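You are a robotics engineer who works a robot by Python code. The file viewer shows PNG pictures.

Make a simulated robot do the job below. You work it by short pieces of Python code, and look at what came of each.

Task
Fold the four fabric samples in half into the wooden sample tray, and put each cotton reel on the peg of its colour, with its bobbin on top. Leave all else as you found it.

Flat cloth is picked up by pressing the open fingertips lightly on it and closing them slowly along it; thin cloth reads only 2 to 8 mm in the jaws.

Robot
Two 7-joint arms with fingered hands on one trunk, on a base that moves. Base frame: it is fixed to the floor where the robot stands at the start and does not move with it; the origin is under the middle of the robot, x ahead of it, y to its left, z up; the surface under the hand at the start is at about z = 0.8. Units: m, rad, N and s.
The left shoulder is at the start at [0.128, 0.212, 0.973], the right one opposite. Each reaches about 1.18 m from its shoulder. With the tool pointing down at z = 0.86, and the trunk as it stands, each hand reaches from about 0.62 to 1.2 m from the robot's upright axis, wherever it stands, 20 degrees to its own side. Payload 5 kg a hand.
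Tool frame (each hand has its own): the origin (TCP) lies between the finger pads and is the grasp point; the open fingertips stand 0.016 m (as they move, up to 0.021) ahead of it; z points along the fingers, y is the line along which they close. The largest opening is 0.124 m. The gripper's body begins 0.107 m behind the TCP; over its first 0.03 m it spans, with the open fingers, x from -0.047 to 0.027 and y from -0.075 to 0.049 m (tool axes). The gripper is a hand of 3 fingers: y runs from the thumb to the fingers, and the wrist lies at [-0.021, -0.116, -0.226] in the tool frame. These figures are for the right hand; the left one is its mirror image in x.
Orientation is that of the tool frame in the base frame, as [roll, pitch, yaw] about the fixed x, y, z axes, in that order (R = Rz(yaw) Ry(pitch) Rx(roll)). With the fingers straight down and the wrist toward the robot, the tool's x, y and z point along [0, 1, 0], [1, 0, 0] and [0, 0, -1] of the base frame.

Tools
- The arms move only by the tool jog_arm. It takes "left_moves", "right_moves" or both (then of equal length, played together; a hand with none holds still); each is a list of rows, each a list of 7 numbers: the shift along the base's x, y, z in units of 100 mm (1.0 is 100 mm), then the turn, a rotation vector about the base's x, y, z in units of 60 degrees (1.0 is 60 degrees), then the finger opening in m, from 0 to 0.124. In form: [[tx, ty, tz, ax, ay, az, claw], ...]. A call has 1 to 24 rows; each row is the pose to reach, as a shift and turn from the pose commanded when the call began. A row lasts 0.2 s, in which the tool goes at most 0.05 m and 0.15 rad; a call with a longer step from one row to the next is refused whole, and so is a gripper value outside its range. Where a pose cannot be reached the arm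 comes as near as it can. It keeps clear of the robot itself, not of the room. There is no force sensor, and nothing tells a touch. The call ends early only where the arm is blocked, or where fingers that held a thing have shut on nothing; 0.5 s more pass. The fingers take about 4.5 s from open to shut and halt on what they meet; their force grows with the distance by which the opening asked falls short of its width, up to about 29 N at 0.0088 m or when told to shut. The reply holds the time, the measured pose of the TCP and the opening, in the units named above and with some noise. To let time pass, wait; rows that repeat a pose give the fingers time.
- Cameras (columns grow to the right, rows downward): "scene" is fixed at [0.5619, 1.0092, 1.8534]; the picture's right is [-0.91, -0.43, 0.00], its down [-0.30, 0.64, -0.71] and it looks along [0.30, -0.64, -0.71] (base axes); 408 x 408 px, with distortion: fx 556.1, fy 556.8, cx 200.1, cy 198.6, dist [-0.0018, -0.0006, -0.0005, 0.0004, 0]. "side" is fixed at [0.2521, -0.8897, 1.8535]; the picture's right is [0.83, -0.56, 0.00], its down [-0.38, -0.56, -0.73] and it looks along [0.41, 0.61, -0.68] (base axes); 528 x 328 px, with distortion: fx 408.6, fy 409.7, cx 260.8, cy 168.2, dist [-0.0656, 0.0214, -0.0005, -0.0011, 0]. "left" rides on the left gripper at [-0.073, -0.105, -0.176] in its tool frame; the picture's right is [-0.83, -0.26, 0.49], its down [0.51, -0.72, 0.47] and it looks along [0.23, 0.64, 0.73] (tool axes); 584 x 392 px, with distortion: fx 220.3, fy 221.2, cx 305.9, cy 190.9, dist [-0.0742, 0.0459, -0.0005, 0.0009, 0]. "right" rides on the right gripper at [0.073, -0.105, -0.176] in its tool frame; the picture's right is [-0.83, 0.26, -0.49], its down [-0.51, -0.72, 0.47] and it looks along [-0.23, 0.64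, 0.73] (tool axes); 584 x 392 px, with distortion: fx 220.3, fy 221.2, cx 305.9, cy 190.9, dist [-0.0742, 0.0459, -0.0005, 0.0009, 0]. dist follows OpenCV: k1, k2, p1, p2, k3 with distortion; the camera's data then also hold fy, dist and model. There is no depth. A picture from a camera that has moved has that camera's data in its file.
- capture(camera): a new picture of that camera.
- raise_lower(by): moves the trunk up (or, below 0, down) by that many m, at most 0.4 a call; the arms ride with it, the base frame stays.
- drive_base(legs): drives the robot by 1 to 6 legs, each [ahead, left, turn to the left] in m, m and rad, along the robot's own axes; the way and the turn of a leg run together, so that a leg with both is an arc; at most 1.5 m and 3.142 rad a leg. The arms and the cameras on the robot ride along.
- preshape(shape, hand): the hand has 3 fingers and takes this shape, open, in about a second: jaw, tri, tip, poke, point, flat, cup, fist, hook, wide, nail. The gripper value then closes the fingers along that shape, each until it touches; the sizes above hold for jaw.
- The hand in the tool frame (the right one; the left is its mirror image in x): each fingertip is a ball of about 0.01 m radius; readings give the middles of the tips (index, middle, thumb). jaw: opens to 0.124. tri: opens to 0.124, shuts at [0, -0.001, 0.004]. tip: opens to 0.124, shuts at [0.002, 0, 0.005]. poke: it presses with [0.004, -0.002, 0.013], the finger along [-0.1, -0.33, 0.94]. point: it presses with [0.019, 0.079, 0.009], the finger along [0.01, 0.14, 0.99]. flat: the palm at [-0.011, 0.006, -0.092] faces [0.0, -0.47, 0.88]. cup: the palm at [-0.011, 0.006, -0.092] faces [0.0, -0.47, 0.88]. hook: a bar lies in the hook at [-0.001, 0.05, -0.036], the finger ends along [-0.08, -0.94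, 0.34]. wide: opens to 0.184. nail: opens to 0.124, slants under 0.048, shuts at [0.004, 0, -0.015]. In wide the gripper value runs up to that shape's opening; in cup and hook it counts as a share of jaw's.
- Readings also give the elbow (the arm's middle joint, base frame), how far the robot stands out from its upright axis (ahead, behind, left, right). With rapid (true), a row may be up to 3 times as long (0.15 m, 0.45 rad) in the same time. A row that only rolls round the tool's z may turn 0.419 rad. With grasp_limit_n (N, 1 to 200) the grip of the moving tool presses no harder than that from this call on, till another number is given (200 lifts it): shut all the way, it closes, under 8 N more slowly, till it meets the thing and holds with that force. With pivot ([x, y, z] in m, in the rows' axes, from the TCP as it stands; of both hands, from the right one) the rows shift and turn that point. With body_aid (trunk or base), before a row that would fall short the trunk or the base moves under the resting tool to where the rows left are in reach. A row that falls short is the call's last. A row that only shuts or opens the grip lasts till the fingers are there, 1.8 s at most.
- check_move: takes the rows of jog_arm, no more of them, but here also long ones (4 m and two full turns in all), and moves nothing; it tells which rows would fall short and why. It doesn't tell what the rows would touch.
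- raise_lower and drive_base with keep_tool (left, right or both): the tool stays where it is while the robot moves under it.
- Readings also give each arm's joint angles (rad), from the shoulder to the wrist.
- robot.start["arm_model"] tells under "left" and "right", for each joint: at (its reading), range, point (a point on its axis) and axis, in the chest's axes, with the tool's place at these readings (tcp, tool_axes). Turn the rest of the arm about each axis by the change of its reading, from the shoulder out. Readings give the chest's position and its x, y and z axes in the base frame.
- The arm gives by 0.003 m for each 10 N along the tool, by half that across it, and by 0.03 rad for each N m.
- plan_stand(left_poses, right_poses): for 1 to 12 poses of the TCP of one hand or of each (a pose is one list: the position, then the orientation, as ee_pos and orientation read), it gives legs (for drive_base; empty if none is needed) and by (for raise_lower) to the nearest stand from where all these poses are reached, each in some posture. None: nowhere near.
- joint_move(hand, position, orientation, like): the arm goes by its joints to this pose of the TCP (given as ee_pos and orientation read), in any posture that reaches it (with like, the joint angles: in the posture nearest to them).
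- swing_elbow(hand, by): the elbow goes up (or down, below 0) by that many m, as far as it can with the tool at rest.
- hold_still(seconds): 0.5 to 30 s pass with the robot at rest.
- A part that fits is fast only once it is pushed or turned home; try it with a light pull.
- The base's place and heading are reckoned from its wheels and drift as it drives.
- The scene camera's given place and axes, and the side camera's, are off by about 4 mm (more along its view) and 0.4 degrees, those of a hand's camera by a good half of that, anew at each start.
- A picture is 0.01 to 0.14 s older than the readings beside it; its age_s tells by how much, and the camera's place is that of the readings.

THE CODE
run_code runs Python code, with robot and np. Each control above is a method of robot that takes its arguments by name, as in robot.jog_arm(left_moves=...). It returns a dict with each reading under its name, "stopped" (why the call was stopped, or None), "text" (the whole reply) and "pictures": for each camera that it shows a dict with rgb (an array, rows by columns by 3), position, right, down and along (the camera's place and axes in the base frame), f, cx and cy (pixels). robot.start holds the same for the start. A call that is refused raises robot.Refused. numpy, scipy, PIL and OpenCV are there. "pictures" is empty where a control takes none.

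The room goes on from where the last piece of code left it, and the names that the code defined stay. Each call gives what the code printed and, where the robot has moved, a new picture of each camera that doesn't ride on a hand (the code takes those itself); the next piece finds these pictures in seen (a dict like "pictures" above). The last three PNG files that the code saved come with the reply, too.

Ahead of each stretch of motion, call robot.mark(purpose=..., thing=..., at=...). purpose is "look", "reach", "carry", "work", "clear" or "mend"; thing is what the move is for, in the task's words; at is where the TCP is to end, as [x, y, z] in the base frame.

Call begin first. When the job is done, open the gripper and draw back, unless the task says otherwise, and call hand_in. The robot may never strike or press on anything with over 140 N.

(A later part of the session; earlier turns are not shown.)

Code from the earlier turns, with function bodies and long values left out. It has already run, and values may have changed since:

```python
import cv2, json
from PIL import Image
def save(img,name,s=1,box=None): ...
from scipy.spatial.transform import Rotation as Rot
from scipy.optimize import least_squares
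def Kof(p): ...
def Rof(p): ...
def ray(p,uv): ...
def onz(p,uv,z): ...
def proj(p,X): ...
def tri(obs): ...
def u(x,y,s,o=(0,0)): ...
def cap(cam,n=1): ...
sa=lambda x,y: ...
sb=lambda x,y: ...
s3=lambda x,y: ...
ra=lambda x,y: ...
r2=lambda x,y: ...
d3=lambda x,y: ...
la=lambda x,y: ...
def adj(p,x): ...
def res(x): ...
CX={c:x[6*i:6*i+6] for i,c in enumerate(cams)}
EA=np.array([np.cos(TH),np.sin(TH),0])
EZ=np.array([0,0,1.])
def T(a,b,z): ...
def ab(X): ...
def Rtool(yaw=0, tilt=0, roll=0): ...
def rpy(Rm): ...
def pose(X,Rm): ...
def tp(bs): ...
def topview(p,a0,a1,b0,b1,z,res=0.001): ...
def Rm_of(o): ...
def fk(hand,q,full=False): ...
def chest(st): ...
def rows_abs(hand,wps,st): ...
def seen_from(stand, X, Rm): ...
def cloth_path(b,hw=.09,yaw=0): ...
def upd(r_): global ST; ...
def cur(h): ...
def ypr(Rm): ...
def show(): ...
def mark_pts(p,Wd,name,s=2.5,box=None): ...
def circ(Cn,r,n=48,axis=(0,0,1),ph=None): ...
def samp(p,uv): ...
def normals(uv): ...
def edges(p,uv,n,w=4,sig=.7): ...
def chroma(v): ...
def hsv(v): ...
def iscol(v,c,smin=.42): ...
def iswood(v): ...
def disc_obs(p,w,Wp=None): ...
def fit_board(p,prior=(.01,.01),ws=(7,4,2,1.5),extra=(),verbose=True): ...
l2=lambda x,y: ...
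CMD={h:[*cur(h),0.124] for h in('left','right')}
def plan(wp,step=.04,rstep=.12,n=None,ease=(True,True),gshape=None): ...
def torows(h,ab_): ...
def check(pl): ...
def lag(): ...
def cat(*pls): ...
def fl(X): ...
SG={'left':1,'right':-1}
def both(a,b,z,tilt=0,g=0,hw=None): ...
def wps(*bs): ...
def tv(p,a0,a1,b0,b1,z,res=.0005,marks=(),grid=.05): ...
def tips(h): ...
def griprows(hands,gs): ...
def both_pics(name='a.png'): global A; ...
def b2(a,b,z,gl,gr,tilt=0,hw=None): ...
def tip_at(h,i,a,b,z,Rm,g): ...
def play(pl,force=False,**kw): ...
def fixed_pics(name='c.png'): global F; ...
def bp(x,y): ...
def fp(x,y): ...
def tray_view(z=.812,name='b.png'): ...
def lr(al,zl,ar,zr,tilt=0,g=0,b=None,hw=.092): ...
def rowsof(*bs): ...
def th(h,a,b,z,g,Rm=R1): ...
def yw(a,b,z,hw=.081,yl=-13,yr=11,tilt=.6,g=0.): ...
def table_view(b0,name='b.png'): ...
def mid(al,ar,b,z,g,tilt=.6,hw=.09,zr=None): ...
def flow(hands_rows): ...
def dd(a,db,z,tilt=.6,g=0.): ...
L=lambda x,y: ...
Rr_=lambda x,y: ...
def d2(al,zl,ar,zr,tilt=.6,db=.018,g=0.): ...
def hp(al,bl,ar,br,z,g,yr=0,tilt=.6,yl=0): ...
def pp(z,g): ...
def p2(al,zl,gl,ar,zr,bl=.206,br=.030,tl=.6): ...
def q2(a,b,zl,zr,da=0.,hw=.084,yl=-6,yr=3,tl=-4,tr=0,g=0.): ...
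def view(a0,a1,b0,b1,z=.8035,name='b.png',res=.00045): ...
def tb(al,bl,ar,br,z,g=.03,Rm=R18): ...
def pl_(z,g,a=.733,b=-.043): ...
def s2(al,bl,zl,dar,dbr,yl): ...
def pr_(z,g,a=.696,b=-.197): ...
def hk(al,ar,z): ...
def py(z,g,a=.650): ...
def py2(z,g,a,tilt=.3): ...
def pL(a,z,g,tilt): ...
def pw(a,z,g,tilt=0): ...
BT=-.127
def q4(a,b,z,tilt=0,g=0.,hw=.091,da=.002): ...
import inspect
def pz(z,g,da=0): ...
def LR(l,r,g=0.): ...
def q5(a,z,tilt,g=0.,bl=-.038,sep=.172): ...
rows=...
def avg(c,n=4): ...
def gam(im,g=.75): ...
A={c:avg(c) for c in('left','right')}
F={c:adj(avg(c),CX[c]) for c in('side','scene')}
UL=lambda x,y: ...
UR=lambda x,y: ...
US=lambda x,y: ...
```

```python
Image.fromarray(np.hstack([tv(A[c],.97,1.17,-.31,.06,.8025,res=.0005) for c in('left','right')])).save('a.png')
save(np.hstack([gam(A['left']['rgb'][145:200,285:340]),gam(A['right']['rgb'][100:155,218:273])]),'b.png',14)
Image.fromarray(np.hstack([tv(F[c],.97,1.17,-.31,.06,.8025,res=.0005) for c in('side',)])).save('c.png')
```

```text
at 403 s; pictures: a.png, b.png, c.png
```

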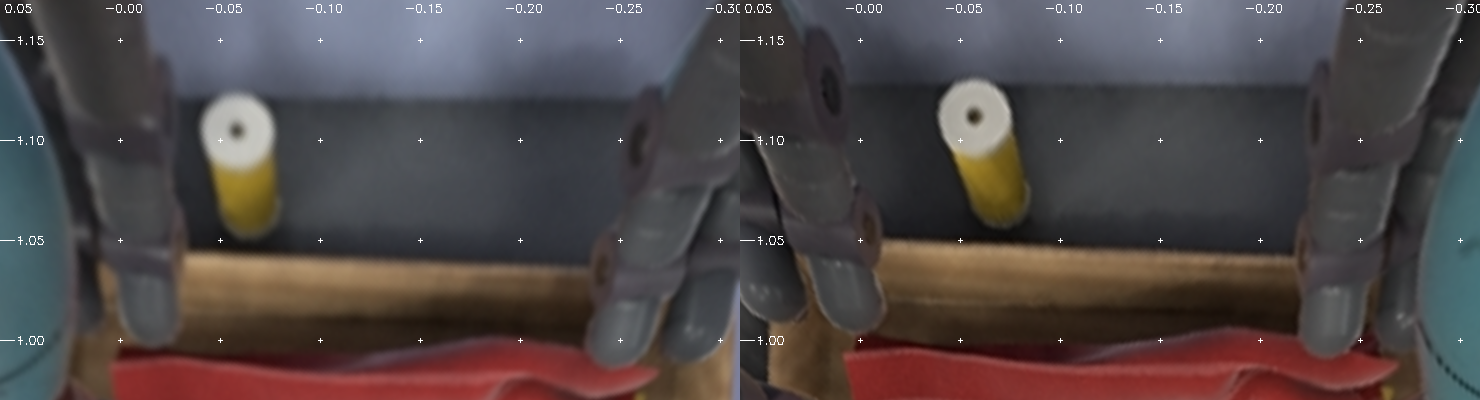

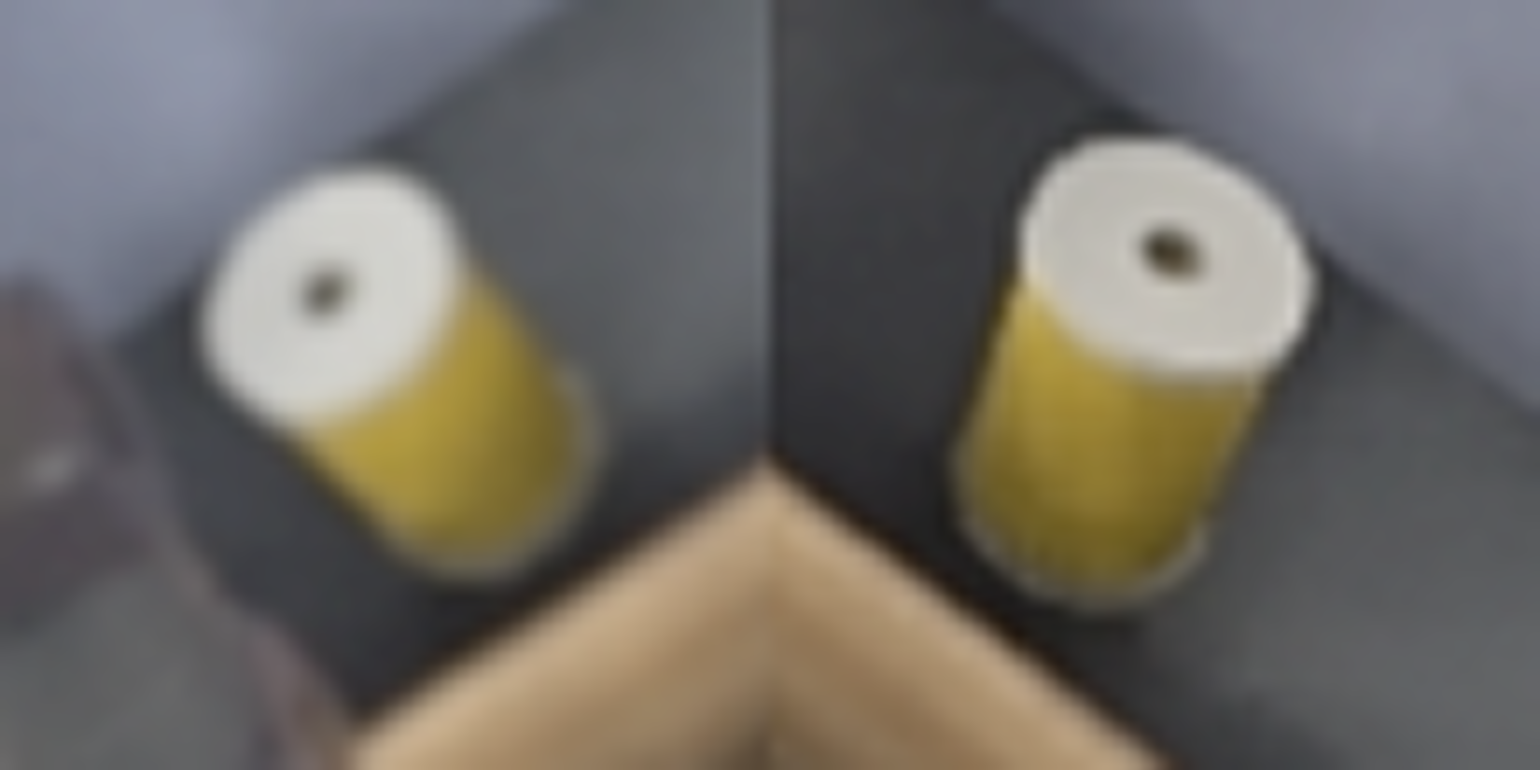

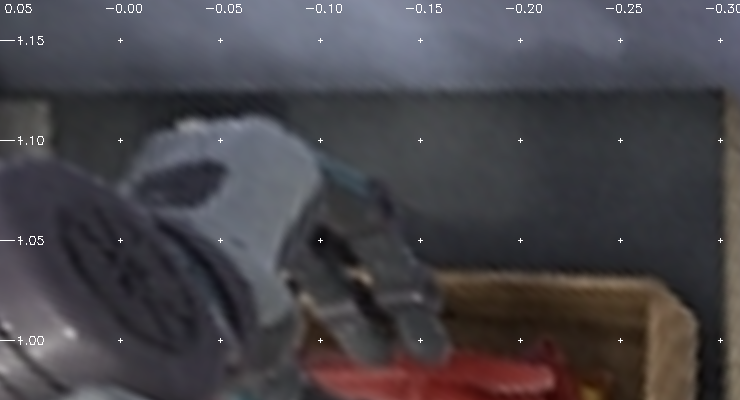

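```python
def P(a,b,z,yaw=0,tilt=0,roll=0,g=0.): return (T(a,b,z),Rtool(yaw,tilt,roll),g)
robot.mark(purpose="reach",thing="yellow cotton reel (right hand), green cotton reel (left hand)",at=T(1.066,-.066,.833).tolist())
pl=plan({'left':[P(.875,.03,.95,-5,-3,0,.046),P(.85,.25,.96,-8,0,0,.046),P(.875,.50,.945,-10,0,0,.046),P(.90,.565,.895,-10,0,0,.046)],
         'right':[P(.935,-.205,.93,12,-4,-2,.046),P(.985,-.15,.925,40,-1,-8,.046),P(1.04,-.085,.90,62,0,-14,.046),P(1.056,-.068,.878,65,0,-15,.046)]},step=.04)
print(len(pl['left']),check(pl))
print(robot.check_move(right_moves=torows('right',[P(1.056,-.068,.878,65,0,-15,.046),P(1.067,-.066,.832,65,0,-15,.046),P(1.0,-.066,.95,60,0,-15,.046),P(.85,.05,.95,30,0,-15,.046),P(.843,.303,.93,10,0,-15,.046),P(.843,.303,.85,10,0,-15,.046)]))['text'][:600])
```

```text
19 every row is in reach
right hand would fall short: row 4, 5, 6 (row 4: the arm would meet the other arm; short by 0.175 m and 0.489 rad; the last pose is in reach with the trunk moved by 0.05 m; with body_aid the robot looks for a place from which the rows are in reach)
right fingertips at the last pose, as now bent (base frame): [[0.918, 0.044, 0.842], [0.915, 0.022, 0.848], [0.873, 0.043, 0.846]]
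at 403 s; pictures: scene, side
```

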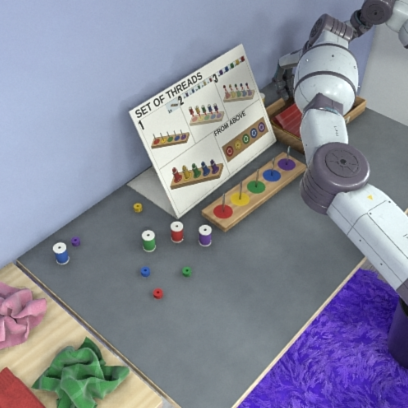

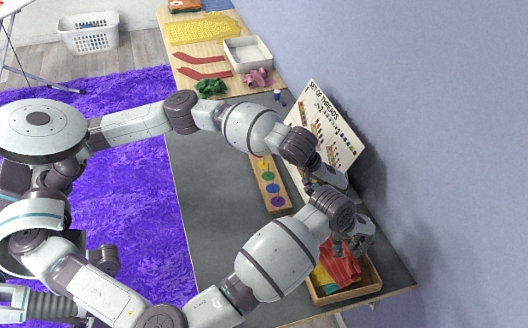

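```python
Lh=pl['left'][-1]
rr=[pl['right'][i] for i in(4,9,14,18)]+[P(1.067,-.066,.832,65,0,-15,.046),P(1.0,-.066,.95,60,0,-15,.046),P(.85,.05,.95,30,0,-15,.046),P(.843,.303,.93,10,0,-15,.046),P(.843,.303,.85,10,0,-15,.046)]
ll=[pl['left'][i] for i in(4,9,14,18)]+[Lh]*5
print(robot.check_move(right_moves=torows('right',rr),left_moves=torows('left',ll))['text'][:300])
play(pl); show()
A={c:cap(c,4) for c in('left','right')}
save(np.hstack([A['left']['rgb'],A['right']['rgb']]),'a.png',1.4)
save(np.hstack([gam(A[c]['rgb'][170:320,240:380]) for c in('left','right')]),'b.png',5.5)
fixed_pics()
```

```text
every row is in reach
left fingertips at the last pose, as now bent (base frame): [[1.041, 0.256, 0.888], [1.053, 0.277, 0.888], [1.006, 0.284, 0.89]]
right fingertips at the last pose, as now bent (base frame): [[0.918, 0.044, 0.842], [0.915, 0.022, 0.848], [0.873, 0.043, 0.846]]
left abz [0.9001 0.5657 0.8925] yaw,tilt,roll [-10.     0.21  -0.11] grip 0.0441 elbow [0.41  0.815 1.018] q [2.457, 1.004, -1.48, 1.58, 1.395, -1.194, 0.435]
    tips [[-0.0091, 0.0323, 0.0051], [0.0165, 0.0333, 0.0056], [-0.0004, -0.0334, 0.0031]]
right abz [ 1.0569 -0.067   0.8773] yaw,tilt,roll [ 64.65  -0.21 -15.01] grip 0.043 elbow [ 0.548 -0.226  0.996] q [2.339, 0.581, -1.274, 0.846, 1.737, -1.236, -0.983]
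    tips [[0.008, 0.0325, 0.005], [-0.015, 0.0322, 0.0045], [0.0002, -0.0329, 0.0033]]
t 406.9 stopped None base [0.0687, 0.2061, -0.299] chest [0.1738, 0.1745, 0.984]
at 407 s; pictures: scene, side, a.png, b.png, c.png
```

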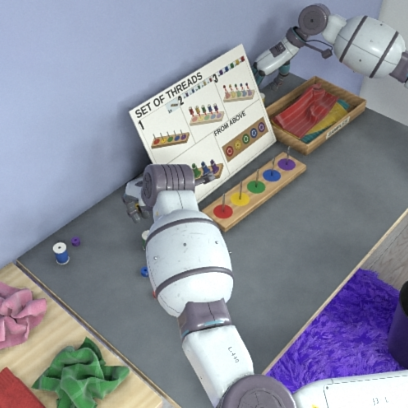

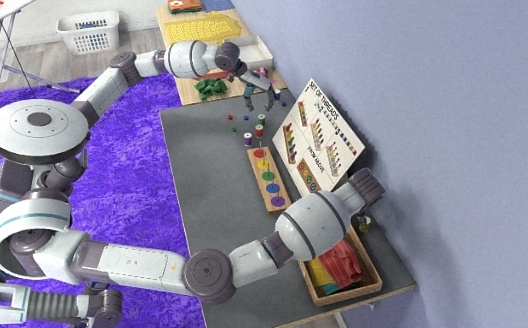

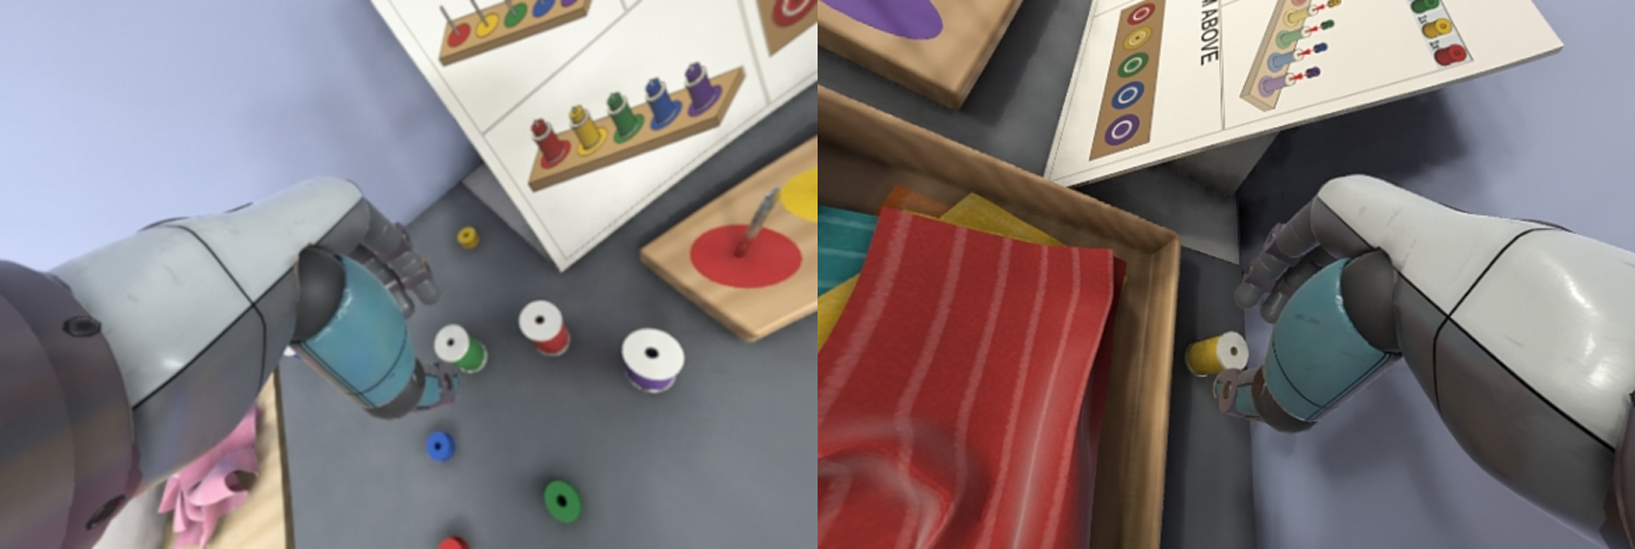

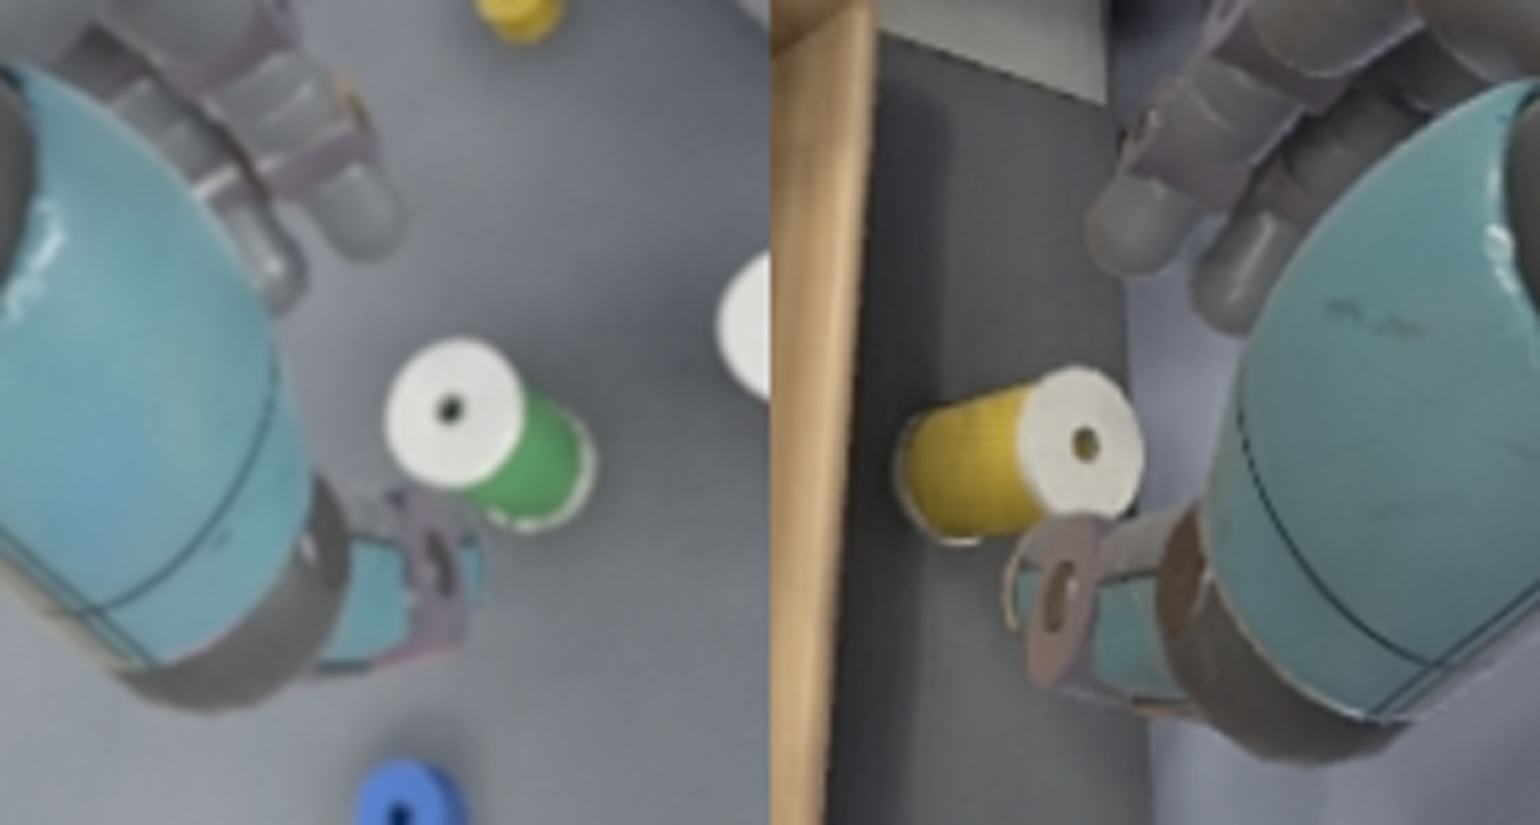

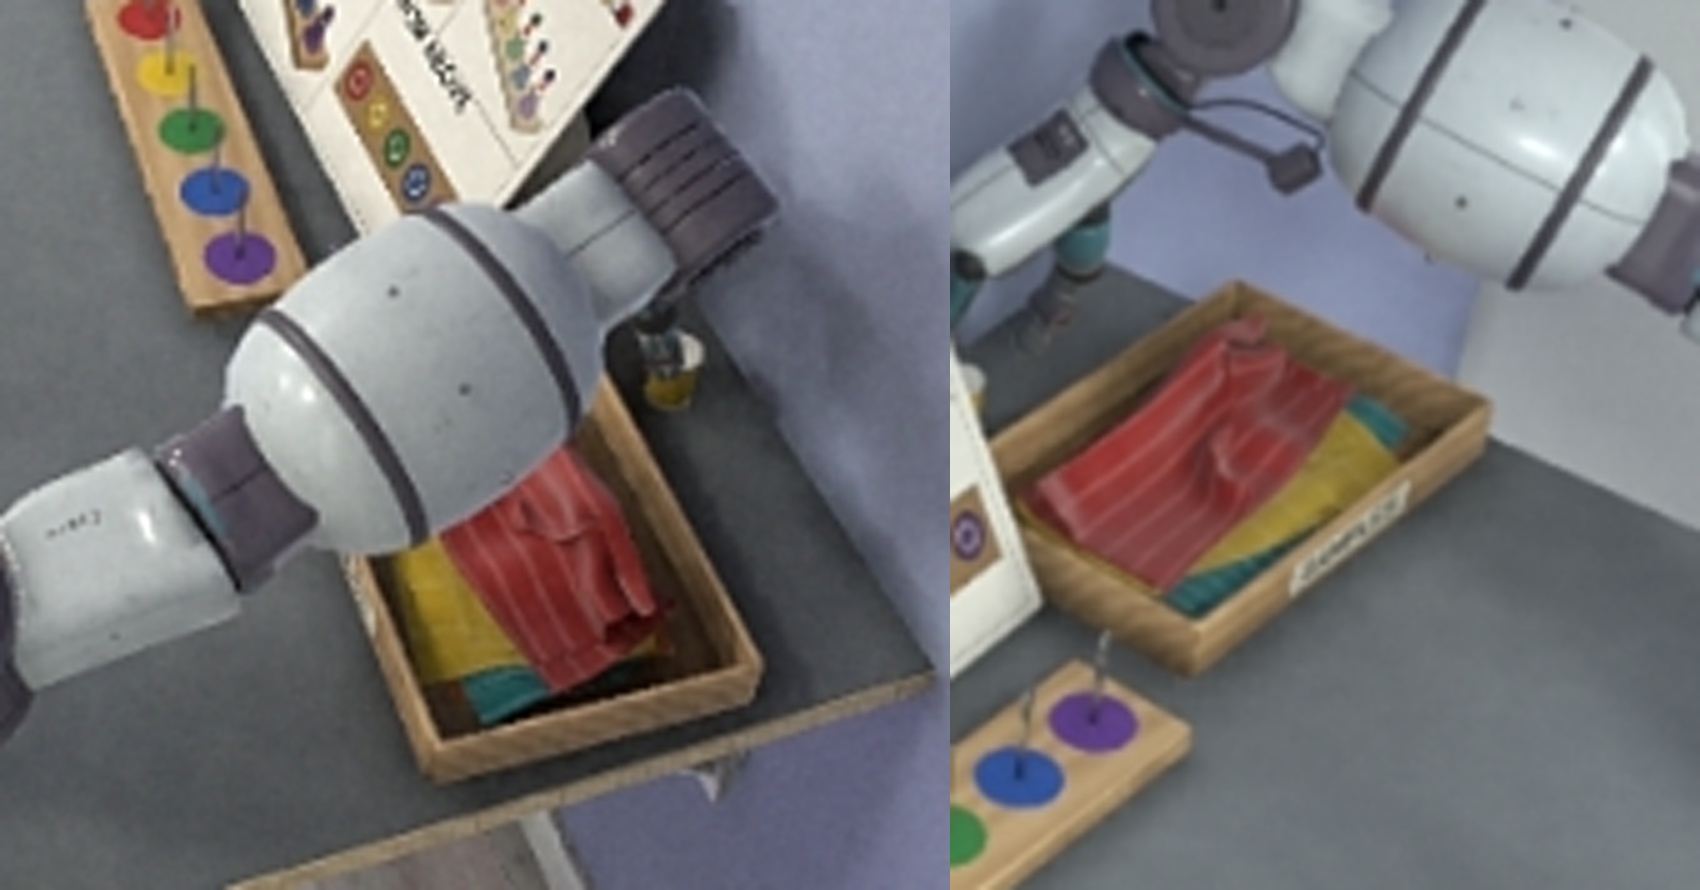

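```python
DIM={'reel':dict(RF=.0155,RT=.0138,H=.045,TF=.002,RH=.0031)}
def ovl(p,ptsl,box,s,g=.8):
    x0,y0,x1,y1=box
    im=cv2.resize(gam(p['rgb'][y0:y1,x0:x1],g),None,fx=s,fy=s,interpolation=cv2.INTER_CUBIC)
    for pts,col in ptsl:
        for q in np.atleast_2d(pts):
            cv2.circle(im,(int(round(((q[0]-x0+.5)*s-.5)*16)),int(round(((q[1]-y0+.5)*s-.5)*16))),24,col,-1,cv2.LINE_AA,4)
    return im
def sphere(p,C,r,n=40):
    d=C-p['position']; L=np.linalg.norm(d); return proj(p,circ(C-d/L*r*r/L,r*np.sqrt(1-r*r/L/L),n,d))
def outline(p,B,ax,D):
    ax=np.array(ax,float)/np.linalg.norm(ax)
    return [proj(p,circ(B+ax*D['H'],D['RF'],60,ax)),proj(p,circ(B+ax*D['H'],D['RH'],16,ax)),proj(p,circ(B,D['RF'],60,ax))]
ims=[]
for h,hole in(('left',u(452,410,5.5,(240,170))),('right',u(1086-770,443,5.5,(240,170)))):
    p=A[h]; top=onz(p,hole,.8475); print(h,ab(top))
    B=top-[0,0,.045]
    ims.append(ovl(p,[(o,(255,0,255)) for o in outline(p,B,(0,0,1),DIM['reel'])]+[(sphere(p,t,.008),(0,255,0)) for t in tips(h)],(280,190,355,300) if h=='left' else (255,190,340,300),9))
Image.fromarray(np.hstack(ims)).save('a.png')
save(gam(A['left']['rgb'],.9),'b.png',12,(365,205,495,290))
```

```text
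left [0.9073 0.5657 0.8475]
right [ 1.0694 -0.0748  0.8475]
at 407 s; pictures: a.png, b.png
```

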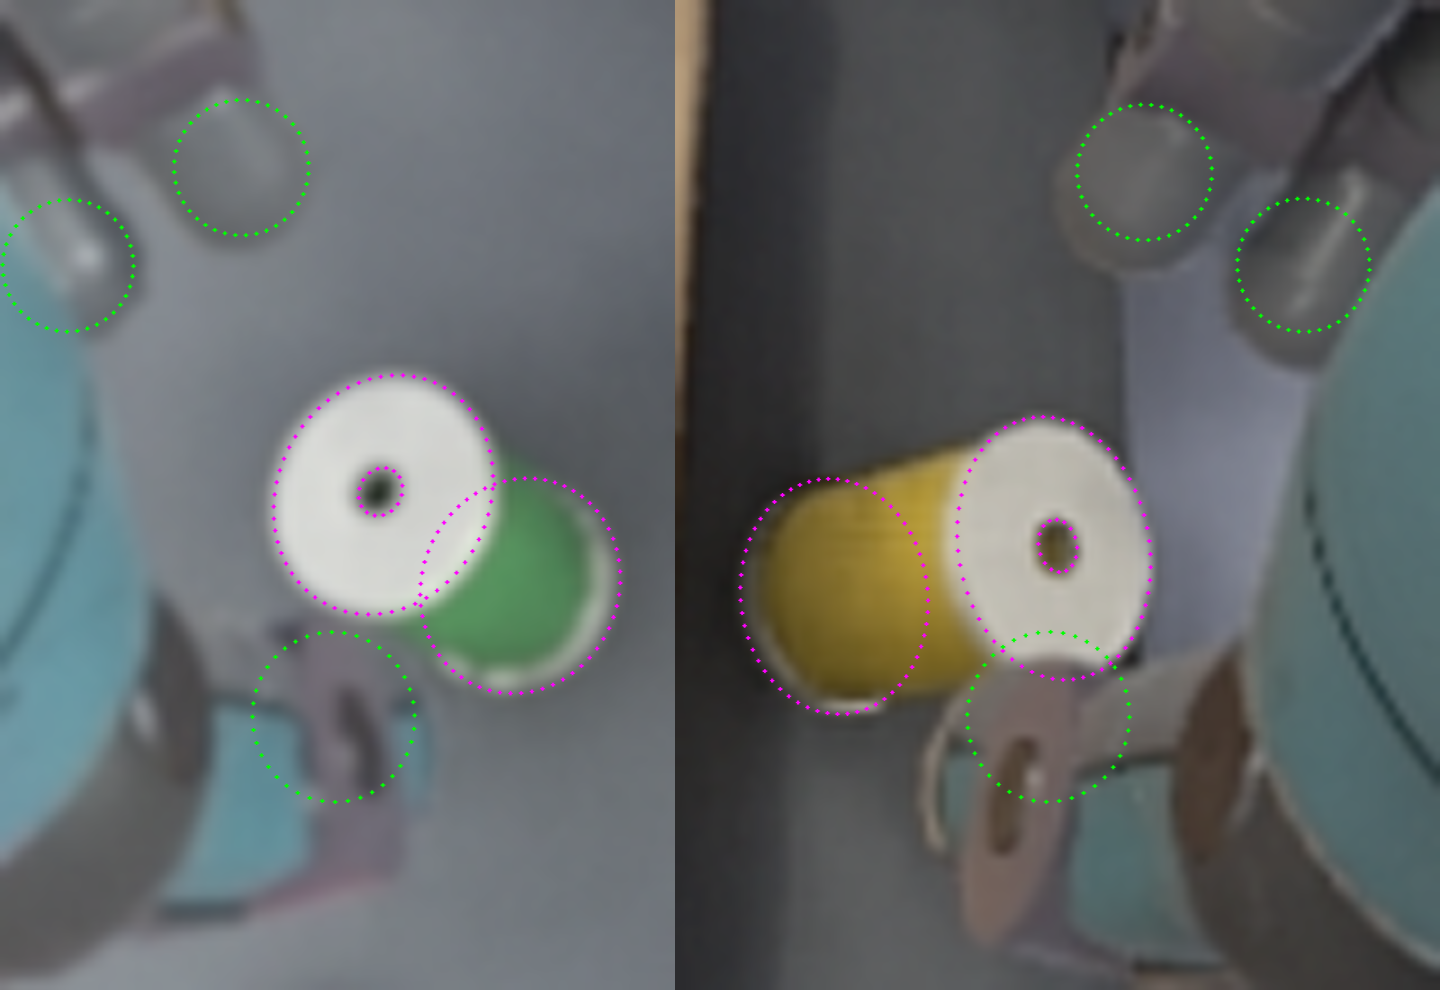

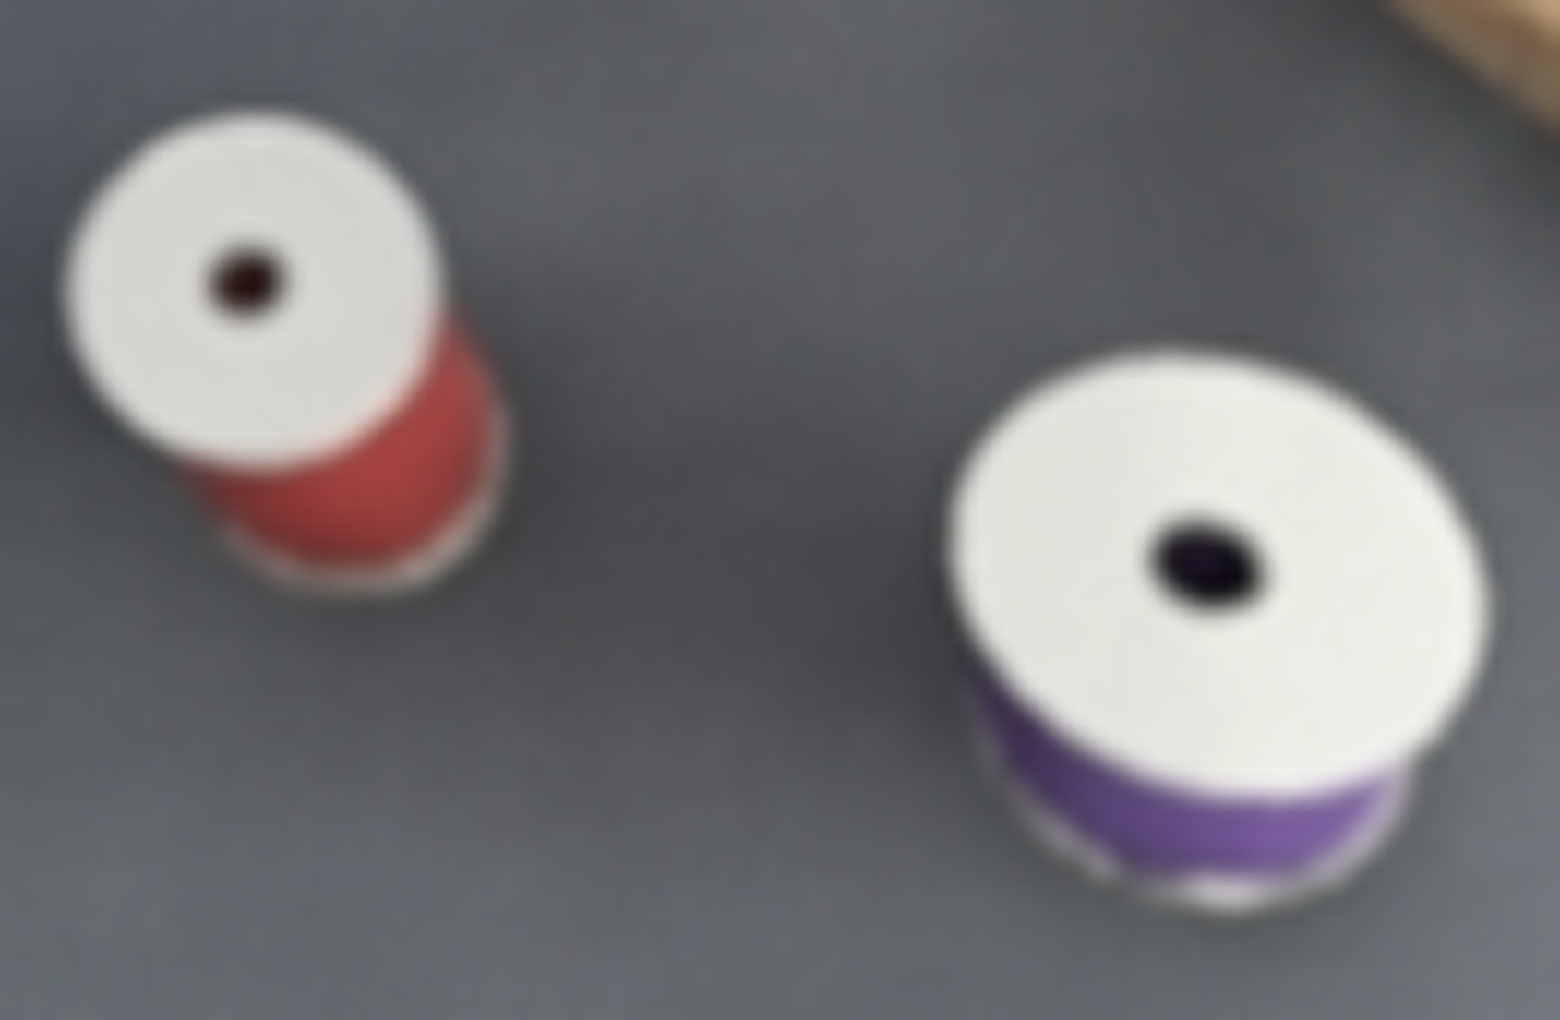

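```python
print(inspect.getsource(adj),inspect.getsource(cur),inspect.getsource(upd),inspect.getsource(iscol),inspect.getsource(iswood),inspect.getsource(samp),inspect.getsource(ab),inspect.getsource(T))
print(list(A['left']['read'].keys()))
MT={}
for h in SG:
    ps=[];Rs=[];Xs=[]
    for i in range(12):
        r_=robot.capture(camera=h); p=r_['pictures'][h]
        X=np.array(r_[h+'_ee_pos']); Rm=Rot.from_euler('xyz',r_[h+'_orientation']).as_matrix()
        ps.append(Rm.T@(np.array(p['position'])-X)); Rs.append(Rof(p)@Rm); Xs.append(np.r_[ab(X),ypr(Rm),ab(np.array(p['position']))])
    print(h,np.mean(ps,0),np.std(ps,0),np.std(Rs,0).max(),'\n',np.mean(Rs,0),'\n',np.mean(Xs,0),np.std(Xs,0))
    U,_,Vt=np.linalg.svd(np.mean(Rs,0)); MT[h]=(np.mean(ps,0),U@Vt)
```

```text
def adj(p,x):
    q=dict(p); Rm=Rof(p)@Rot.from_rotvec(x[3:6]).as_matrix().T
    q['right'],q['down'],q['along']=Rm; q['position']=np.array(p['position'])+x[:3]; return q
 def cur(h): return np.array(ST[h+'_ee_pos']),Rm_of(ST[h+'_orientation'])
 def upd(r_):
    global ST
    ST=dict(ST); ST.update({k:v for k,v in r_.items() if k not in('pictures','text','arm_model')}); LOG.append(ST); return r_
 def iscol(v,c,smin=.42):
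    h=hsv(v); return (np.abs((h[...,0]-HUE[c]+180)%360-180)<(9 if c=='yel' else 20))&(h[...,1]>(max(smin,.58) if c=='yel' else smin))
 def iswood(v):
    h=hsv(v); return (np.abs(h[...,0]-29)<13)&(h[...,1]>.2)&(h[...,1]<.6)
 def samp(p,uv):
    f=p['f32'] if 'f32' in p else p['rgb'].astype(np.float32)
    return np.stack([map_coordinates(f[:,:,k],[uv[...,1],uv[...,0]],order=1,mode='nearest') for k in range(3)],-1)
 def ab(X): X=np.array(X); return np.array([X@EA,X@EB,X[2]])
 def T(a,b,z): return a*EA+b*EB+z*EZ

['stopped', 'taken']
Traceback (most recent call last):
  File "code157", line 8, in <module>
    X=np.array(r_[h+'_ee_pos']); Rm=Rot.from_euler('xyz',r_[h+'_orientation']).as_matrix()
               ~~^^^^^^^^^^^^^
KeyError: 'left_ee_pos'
at 407 s; pictures: none, as the robot has not moved
```

```python
MT={}
for h in SG:
    ps=[];Rs=[]
    for i in range(10):
        p=robot.capture(camera=h)['pictures'][h]; ps.append(np.array(p['position'])); Rs.append(Rof(p))
    X,Rm=cur(h); Xc,Rc,_=CMD[h]
    print(h,'pos sd',np.std(ps,0),'axes sd',np.std(Rs,0).max())
    print(' mount by reading',Rm.T@(np.mean(ps,0)-X),'\n',np.mean(Rs,0)@Rm)
    p=robot.start['pictures'][h] if h in robot.start['pictures'] else None
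    if p is not None:
        X=np.array(robot.start[h+'_ee_pos']); Rm=Rm_of(robot.start[h+'_orientation'])
        print(' start',Rm.T@(np.array(p['position'])-X),'\n',Rof(p)@Rm)
print(p.keys() if p else robot.start['pictures'].keys())
```

```text
left pos sd [0. 0. 0.] axes sd 1.1102230246251565e-16
 mount by reading [-0.0733 -0.1054 -0.176 ] 
 [[-0.8286 -0.2618  0.4949]
 [ 0.5086 -0.7217  0.4696]
 [ 0.2343  0.6408  0.731 ]]
 start [-0.0725 -0.1051 -0.1759] 
 [[-0.8284 -0.2629  0.4947]
 [ 0.5093 -0.7211  0.4696]
 [ 0.2333  0.6409  0.7313]]
right pos sd [0. 0. 0.] axes sd 1.1102230246251565e-16
 mount by reading [ 0.0728 -0.1054 -0.1755] 
 [[-0.831   0.2593 -0.492 ]
 [-0.5056 -0.721   0.4738]
 [-0.2318  0.6426  0.7304]]
 start [ 0.072  -0.1051 -0.1757] 
 [[-0.8319  0.2614 -0.4898]
 [-0.5056 -0.721   0.4738]
 [-0.2292  0.6417  0.7319]]
dict_keys(['position', 'right', 'down', 'along', 'f', 'cx', 'cy', 'fy', 'dist', 'model', 'age_s', 'rgb'])
at 407 s; pictures: none, as the robot has not moved
```

```python
def capH(h,n=4):
    p=cap(h,n)
    if h=='right':
        ang=np.array(p['right'])*CORR[0]+np.array(p['down'])*CORR[1]
        p=adj(p,np.r_[0,0,0,ang])
    return p
CORR=[2.75/221,.3/221]
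p0=cap('right',1); t0=tips('right')[0]; print(proj(capH('right',1),t0)-proj(p0,t0))
def frame(ax):
    ax=np.array(ax,float)/np.linalg.norm(ax); e1=EA-ax*(EA@ax); e1/=np.linalg.norm(e1); return e1,np.cross(ax,e1),ax
def cylpts(p,B,ax,D,sel=None):
    """edge points of a flanged cylinder; returns dict name->(3D points, 3D tangents, 3D outward)"""
    e1,e2,ax=frame(ax); C=np.array(p['position']); out={}
    def ring(z,r,n):
        t=np.arange(n)*2*np.pi/n; nn=np.cos(t)[:,None]*e1+np.sin(t)[:,None]*e2
        X=B+ax*z+r*nn; f=np.sum(nn*(C-X),1)/np.linalg.norm(C-X,axis=1); return X,np.cross(ax,nn),nn,f
    X,t,nn,f=ring(D['H'],D['RF'],72); out['topfar']=(X,t,nn,f<-.02)
    X,t,nn,f=ring(D['H']-D['TF'],D['RF'],72); out['topnear']=(X,t,nn,f>.08)
    X,t,nn,f=ring(D['H'],D['RH'],16); out['hole']=(X,t,nn,np.ones(16,bool))
    X,t,nn,f=ring(0,D['RF'],72); out['bot']=(X,t,nn,f>.02)
    X,t,nn,f=ring(D['TF'],D['RT'],72); out['thr']=(X,t,nn,f>.1)
    v=C-B; v=v-ax*(v@ax); L=np.linalg.norm(v); v/=L; w=np.cross(ax,v); c=D['RT']/L; s=np.sqrt(1-c*c)
    zz=np.linspace(D['TF']+.15*D['H'],D['H']*.78,16)
    Xs=[];ns=[]
    for sg in(1,-1):
        nn=v*c+w*s*sg; Xs.append(B+zz[:,None]*ax+D['RT']*nn); ns.append(np.tile(nn,(16,1)))
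    out['side']=(np.vstack(Xs),np.tile(ax,(32,1)),np.vstack(ns),np.ones(32,bool))
    return out
def iswhite(v,lo=140): h=hsv(v); return (h[...,1]<.2)&(v.max(-1)>lo)
def cylobs(p,B,ax,D,col,w,use):
    ob={}
    for k,(X,t,nn,vis) in cylpts(p,B,ax,D).items():
        if k not in use: continue
        uv=proj(p,X); tt=proj(p,X+t*1e-4)-uv; n=np.stack([tt[:,1],-tt[:,0]],1); n/=np.linalg.norm(n,axis=1)[:,None]
        n*=np.sign(np.sum(n*(proj(p,X+nn*1e-4)-uv),1))[:,None]
        e,g,vi,vo,ok=edges(p,uv,n,min(w,1.2) if k in('bot','thr','hole') else w,sig=.5)
        if k=='topfar': ok&=iswhite(vi)&(vi.mean(-1)-vo.mean(-1)>35)
        if k=='topnear': ok&=iswhite(vi)&iscol(vo,col,.3)
        if k=='hole': ok&=iswhite(vo)&(vo.mean(-1)-vi.mean(-1)>30)
        if k=='side': ok&=iscol(vi,col,.35)&(hsv(vo)[...,1]<.3)
        if k=='thr': ok&=iscol(vi,col,.35)
        ok&=vis&(g>4)
        ob[k]=(np.where(ok)[0],e[ok],n[ok])
    return ob
WT={'topfar':.2,'topnear':.25,'hole':.25,'side':.3,'thr':.45,'bot':.6}
def fit_cyl(p,B0,ax0,D,col,sB=(.01,.01,1e-4),sax=.002,use=('topfar','topnear','hole','side','thr'),ws=(3,2,1.2,1.2),free=(),verbose=True,Sinv=None,obsf=None):
    e1,e2,a0=frame(ax0); x=np.zeros(5+len(free))
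    def unpack(x):
        D2=dict(D)
        for i,k in enumerate(free): D2[k]=D[k]+x[5+i]
        a=a0+x[3]*e1+x[4]*e2; a/=np.linalg.norm(a)
        return B0+T(*x[:3])+(a0-a)*D['H']/2,a,D2
    for w in ws:
        B,a,D2=unpack(x); ob=(obsf or cylobs)(p,B,a,D2,col,w,use)
        def f(x):
            B,a,D2=unpack(x); cp=cylpts(p,B,a,D2)
            r=[np.sum((np.atleast_2d(proj(p,cp[k][0][i]))-e)*n,1)/WT[k] for k,(i,e,n) in ob.items() if len(i)]
            return np.concatenate(r+[np.tile(x[:3]/sB if Sinv is None else Sinv@T(*x[:3]),9)/3,np.tile(x[3:5]/sax,9)/3,x[5:]/.002])
        so=least_squares(f,x,loss='soft_l1',x_scale=[.001]*3+[.01]*2+[.001]*len(free)); x=so.x
    B,a,D2=unpack(x); cp=cylpts(p,B,a,D2)
    res={k:np.sum((np.atleast_2d(proj(p,cp[k][0][i]))-e)*n,1) for k,(i,e,n) in ob.items() if len(i)}
    if verbose: print(col,'B',ab(B).round(4),'tilt deg',np.degrees(ab(a)[:2]).round(2),{k:round(D2[k],5) for k in free},{k:(len(r),round(float(r.mean()),2),round(float(r.std()),2)) for k,r in res.items()})
    return B,a,D2,ob
def cylov(p,B,a,D,ob=None,s=9,m=32,extra=()):
    c=proj(p,B+a*D['H']/2).round().astype(int); box=(max(0,c[0]-m),max(0,c[1]-m),c[0]+m,c[1]+m)
    L=[(proj(p,X[vis]),(255,0,255)) for k,(X,t,nn,vis) in cylpts(p,B,a,D).items() if vis.sum()>1]
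    if ob: L+=[(e,(0,255,255)) for k,(i,e,n) in ob.items() if len(i)]
    return ovl(p,L+list(extra),box,s)
A={h:capH(h,6) for h in SG}
D=DIM['reel']; ims=[]
for h,col,hole in(('right','yel',u(1086-770,443,5.5,(240,170))),('left','grn',u(452,410,5.5,(240,170))),('left','red',u(247,283,12,(365,205))),('left','pur',u(1207,565,12,(365,205)))):
    p=A[h]; B0_=onz(p,hole,.8475)-[0,0,.045]
    B,a,D2,ob=fit_cyl(p,B0_,EZ,D,col,free=('RF','RT','TF','RH','H'))
    ims.append(cylov(p,B,a,D2,ob,s=12))
Image.fromarray(np.vstack([np.hstack(ims[:2]),np.hstack(ims[2:])])).save('a.png')
```

```text
[-0.2979  2.7677]
yel B [ 1.0707 -0.0715  0.8025] tilt deg [-0.02 -0.11] {'RF': np.float64(0.01521), 'RT': np.float64(0.01423), 'TF': np.float64(0.00297), 'RH': np.float64(0.00342), 'H': np.float64(0.04423)} {'topfar': (36, -0.02, 0.21), 'topnear': (16, 0.13, 0.42), 'hole': (16, -0.0, 0.16), 'thr': (29, -0.02, 0.23), 'side': (21, 0.02, 0.37)}
grn B [0.9085 0.5664 0.8025] tilt deg [-0.01 -0.02] {'RF': np.float64(0.01524), 'RT': np.float64(0.01379), 'TF': np.float64(0.00338), 'RH': np.float64(0.00268), 'H': np.float64(0.0435)} {'topfar': (38, -0.0, 0.05), 'topnear': (18, 0.01, 0.09), 'hole': (16, 0.0, 0.08), 'thr': (28, 0.07, 0.25), 'side': (11, -0.17, 0.4)}
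red B [0.8783 0.4996 0.8025] tilt deg [-0.02  0.02] {'RF': np.float64(0.01524), 'RT': np.float64(0.01374), 'TF': np.float64(0.00318), 'RH': np.float64(0.00283), 'H': np.float64(0.04353)} {'topfar': (38, -0.01, 0.09), 'topnear': (20, 0.02, 0.12), 'hole': (16, 0.01, 0.1), 'thr': (22, 0.03, 0.15), 'side': (1, -0.49, 0.0)}
pur B [0.8193 0.4623 0.8025] tilt deg [-0.01 -0.01] {'RF': np.float64(0.01506), 'RT': np.float64(0.01344), 'TF': np.float64(0.00225), 'RH': np.float64(0.00301), 'H': np.float64(0.04515)} {'topfar': (40, -0.0, 0.07), 'topnear': (16, 0.0, 0.09), 'hole': (16, 0.0, 0.08), 'thr': (20, -0.01, 0.22)}
at 407 s; pictures: a.png
```

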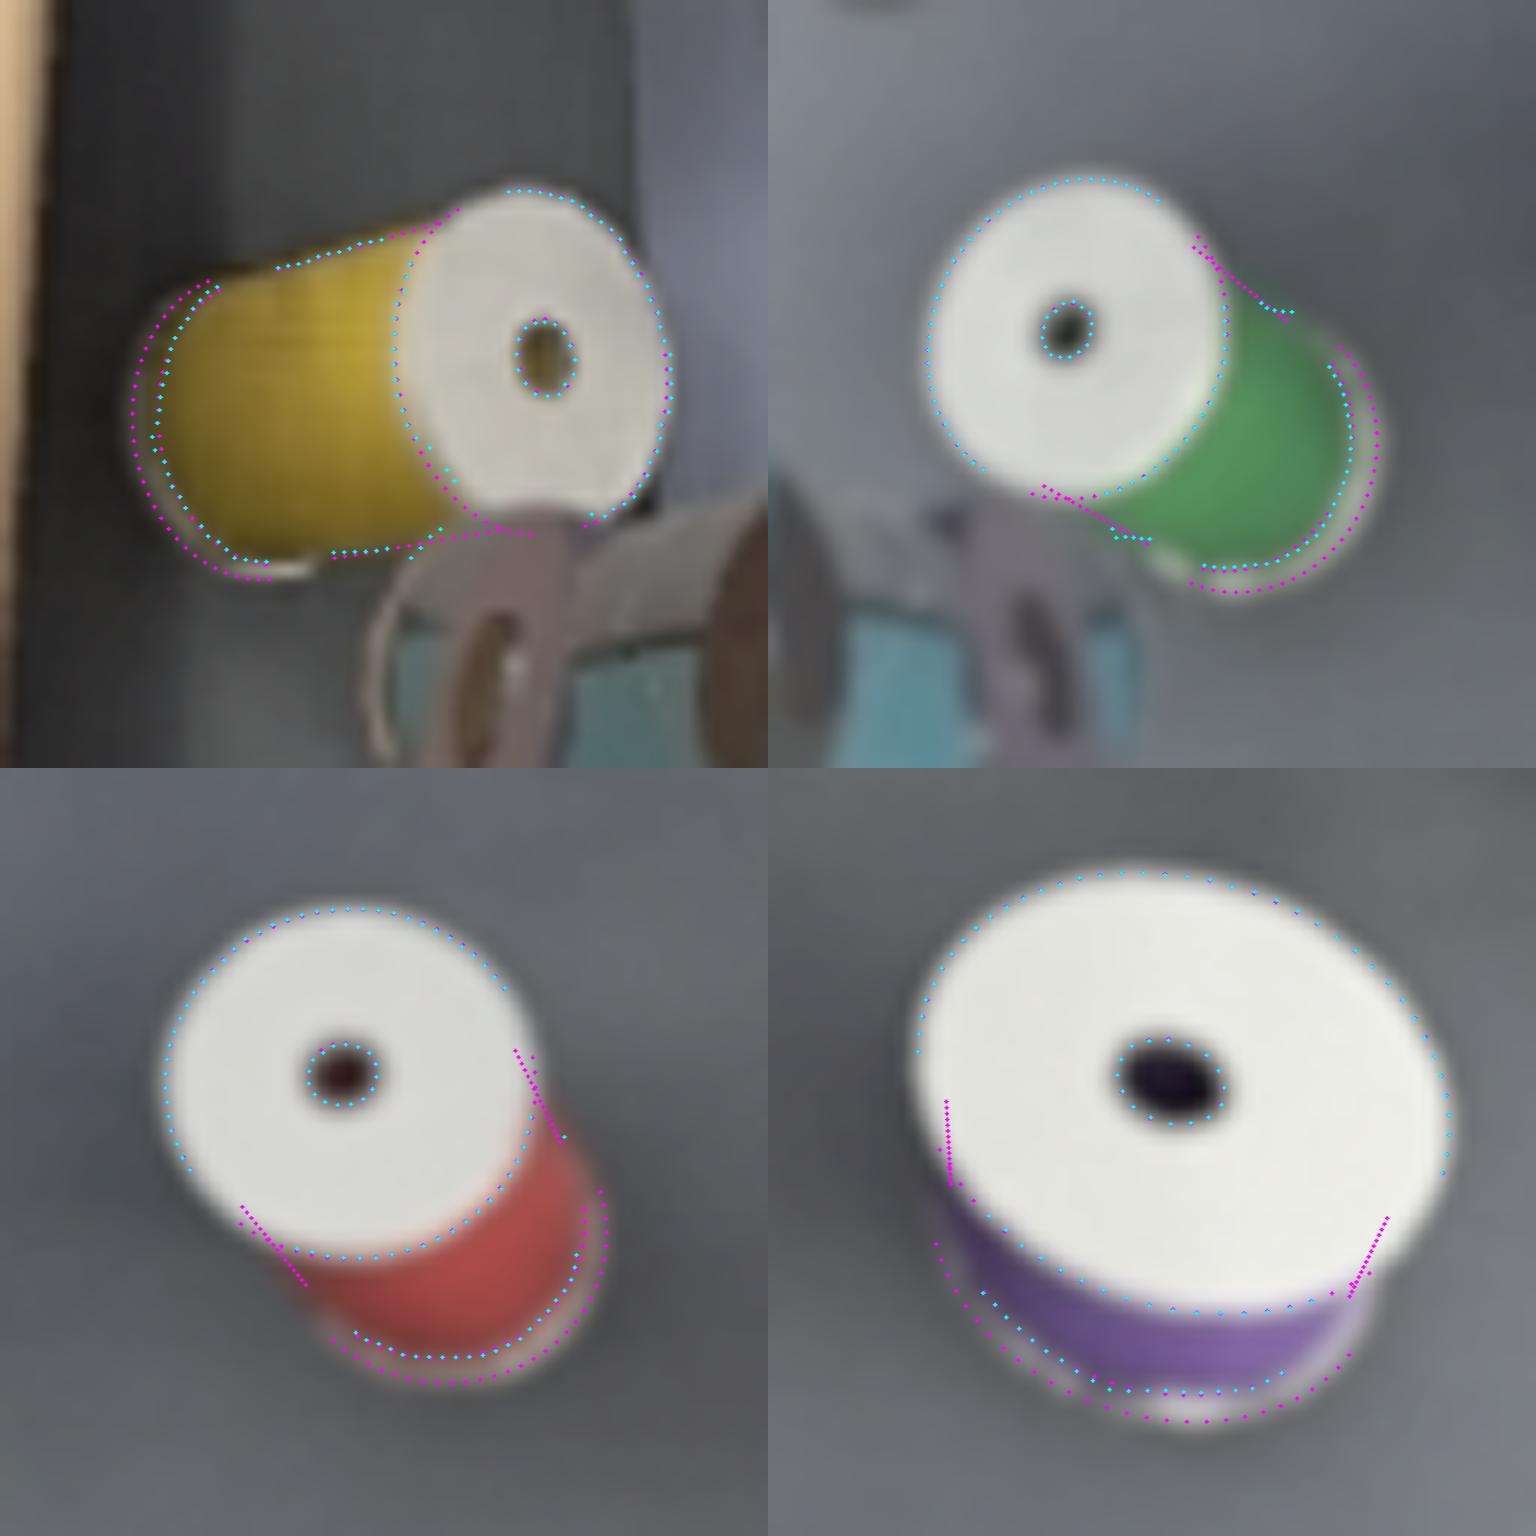

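```python
DIM['reel']=dict(RF=.0152,RT=.014,H=.0445,TF=.003,RH=.0032)
D=DIM['reel']
B,a,_,ob=fit_cyl(A['right'],T(1.0707,-.0715,.8025),EZ,D,'yel')
def gpose(h,B,zg,Rm,gy=.0015):
    G=np.array([-.003 if h=='right' else .003,gy,.0045]); return B+zg*EZ-Rm@G
h='right'; Rm=CMD[h][1]
# what is commanded and what is read differ by a small steady offset
off=CMD[h][0]-cur(h)[0]; print('cmd-read',ab(off))
Xg=gpose(h,B,.027,Rm)+off*[1,1,0]; print(ab(Xg))
pl=plan({h:[(Xg+T(-.001,0,.032),Rm,.046),(Xg+T(0,0,.018),Rm,.046),(Xg+EZ*.001,Rm,.046)]},step=.012)
pl[h]+=[(Xg+EZ*.001,Rm,0.)]
print(len(pl[h]))
play(pl,grasp_limit_n=6); show()
p=capH(h,6); A[h]=p
B2,a2,_,ob=fit_cyl(p,B,EZ,D,'yel',sax=.03)
Image.fromarray(cylov(p,B2,a2,D,ob,s=11,m=45,extra=[(sphere(p,t,.0095),(0,255,0)) for t in tips(h)])).save('a.png')
```

```text
yel B [ 1.0704 -0.0716  0.8025] tilt deg [ 0.01 -0.11] {} {'topfar': (36, -0.01, 0.22), 'topnear': (16, 0.15, 0.41), 'hole': (16, -0.18, 0.16), 'thr': (30, -0.06, 0.23), 'side': (20, -0.11, 0.28)}
cmd-read [-0.0009 -0.001   0.0007]
[ 1.0652 -0.0722  0.8331]
7
left abz [0.8999 0.5651 0.8926] yaw,tilt,roll [-9.89  0.26  0.  ] grip 0.0441 elbow [0.41  0.815 1.018] q [2.457, 1.004, -1.48, 1.58, 1.393, -1.194, 0.436]
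    tips [[-0.0091, 0.0323, 0.0051], [0.0165, 0.0333, 0.0056], [-0.0004, -0.0334, 0.0031]]
right abz [ 1.0653 -0.072   0.8327] yaw,tilt,roll [ 64.65  -0.21 -15.01] grip 0.0196 elbow [ 0.552 -0.223  0.973] q [2.281, 0.572, -1.255, 0.82, 1.723, -1.199, -1.023]
    tips [[0.0084, 0.0153, 0.006], [-0.0146, 0.0209, 0.0045], [-0.0005, -0.0232, 0.0039]]
t 409.9 stopped None base [0.0687, 0.2061, -0.299] chest [0.1736, 0.1743, 0.984]
yel B [ 1.0692 -0.0646  0.8031] tilt deg [  0.64 -13.45] {} {'topnear': (13, -0.01, 0.26), 'hole': (5, -0.09, 0.69), 'thr': (5, -0.16, 0.5), 'side': (10, 0.1, 0.52)}
at 410 s; pictures: scene, side, a.png
```

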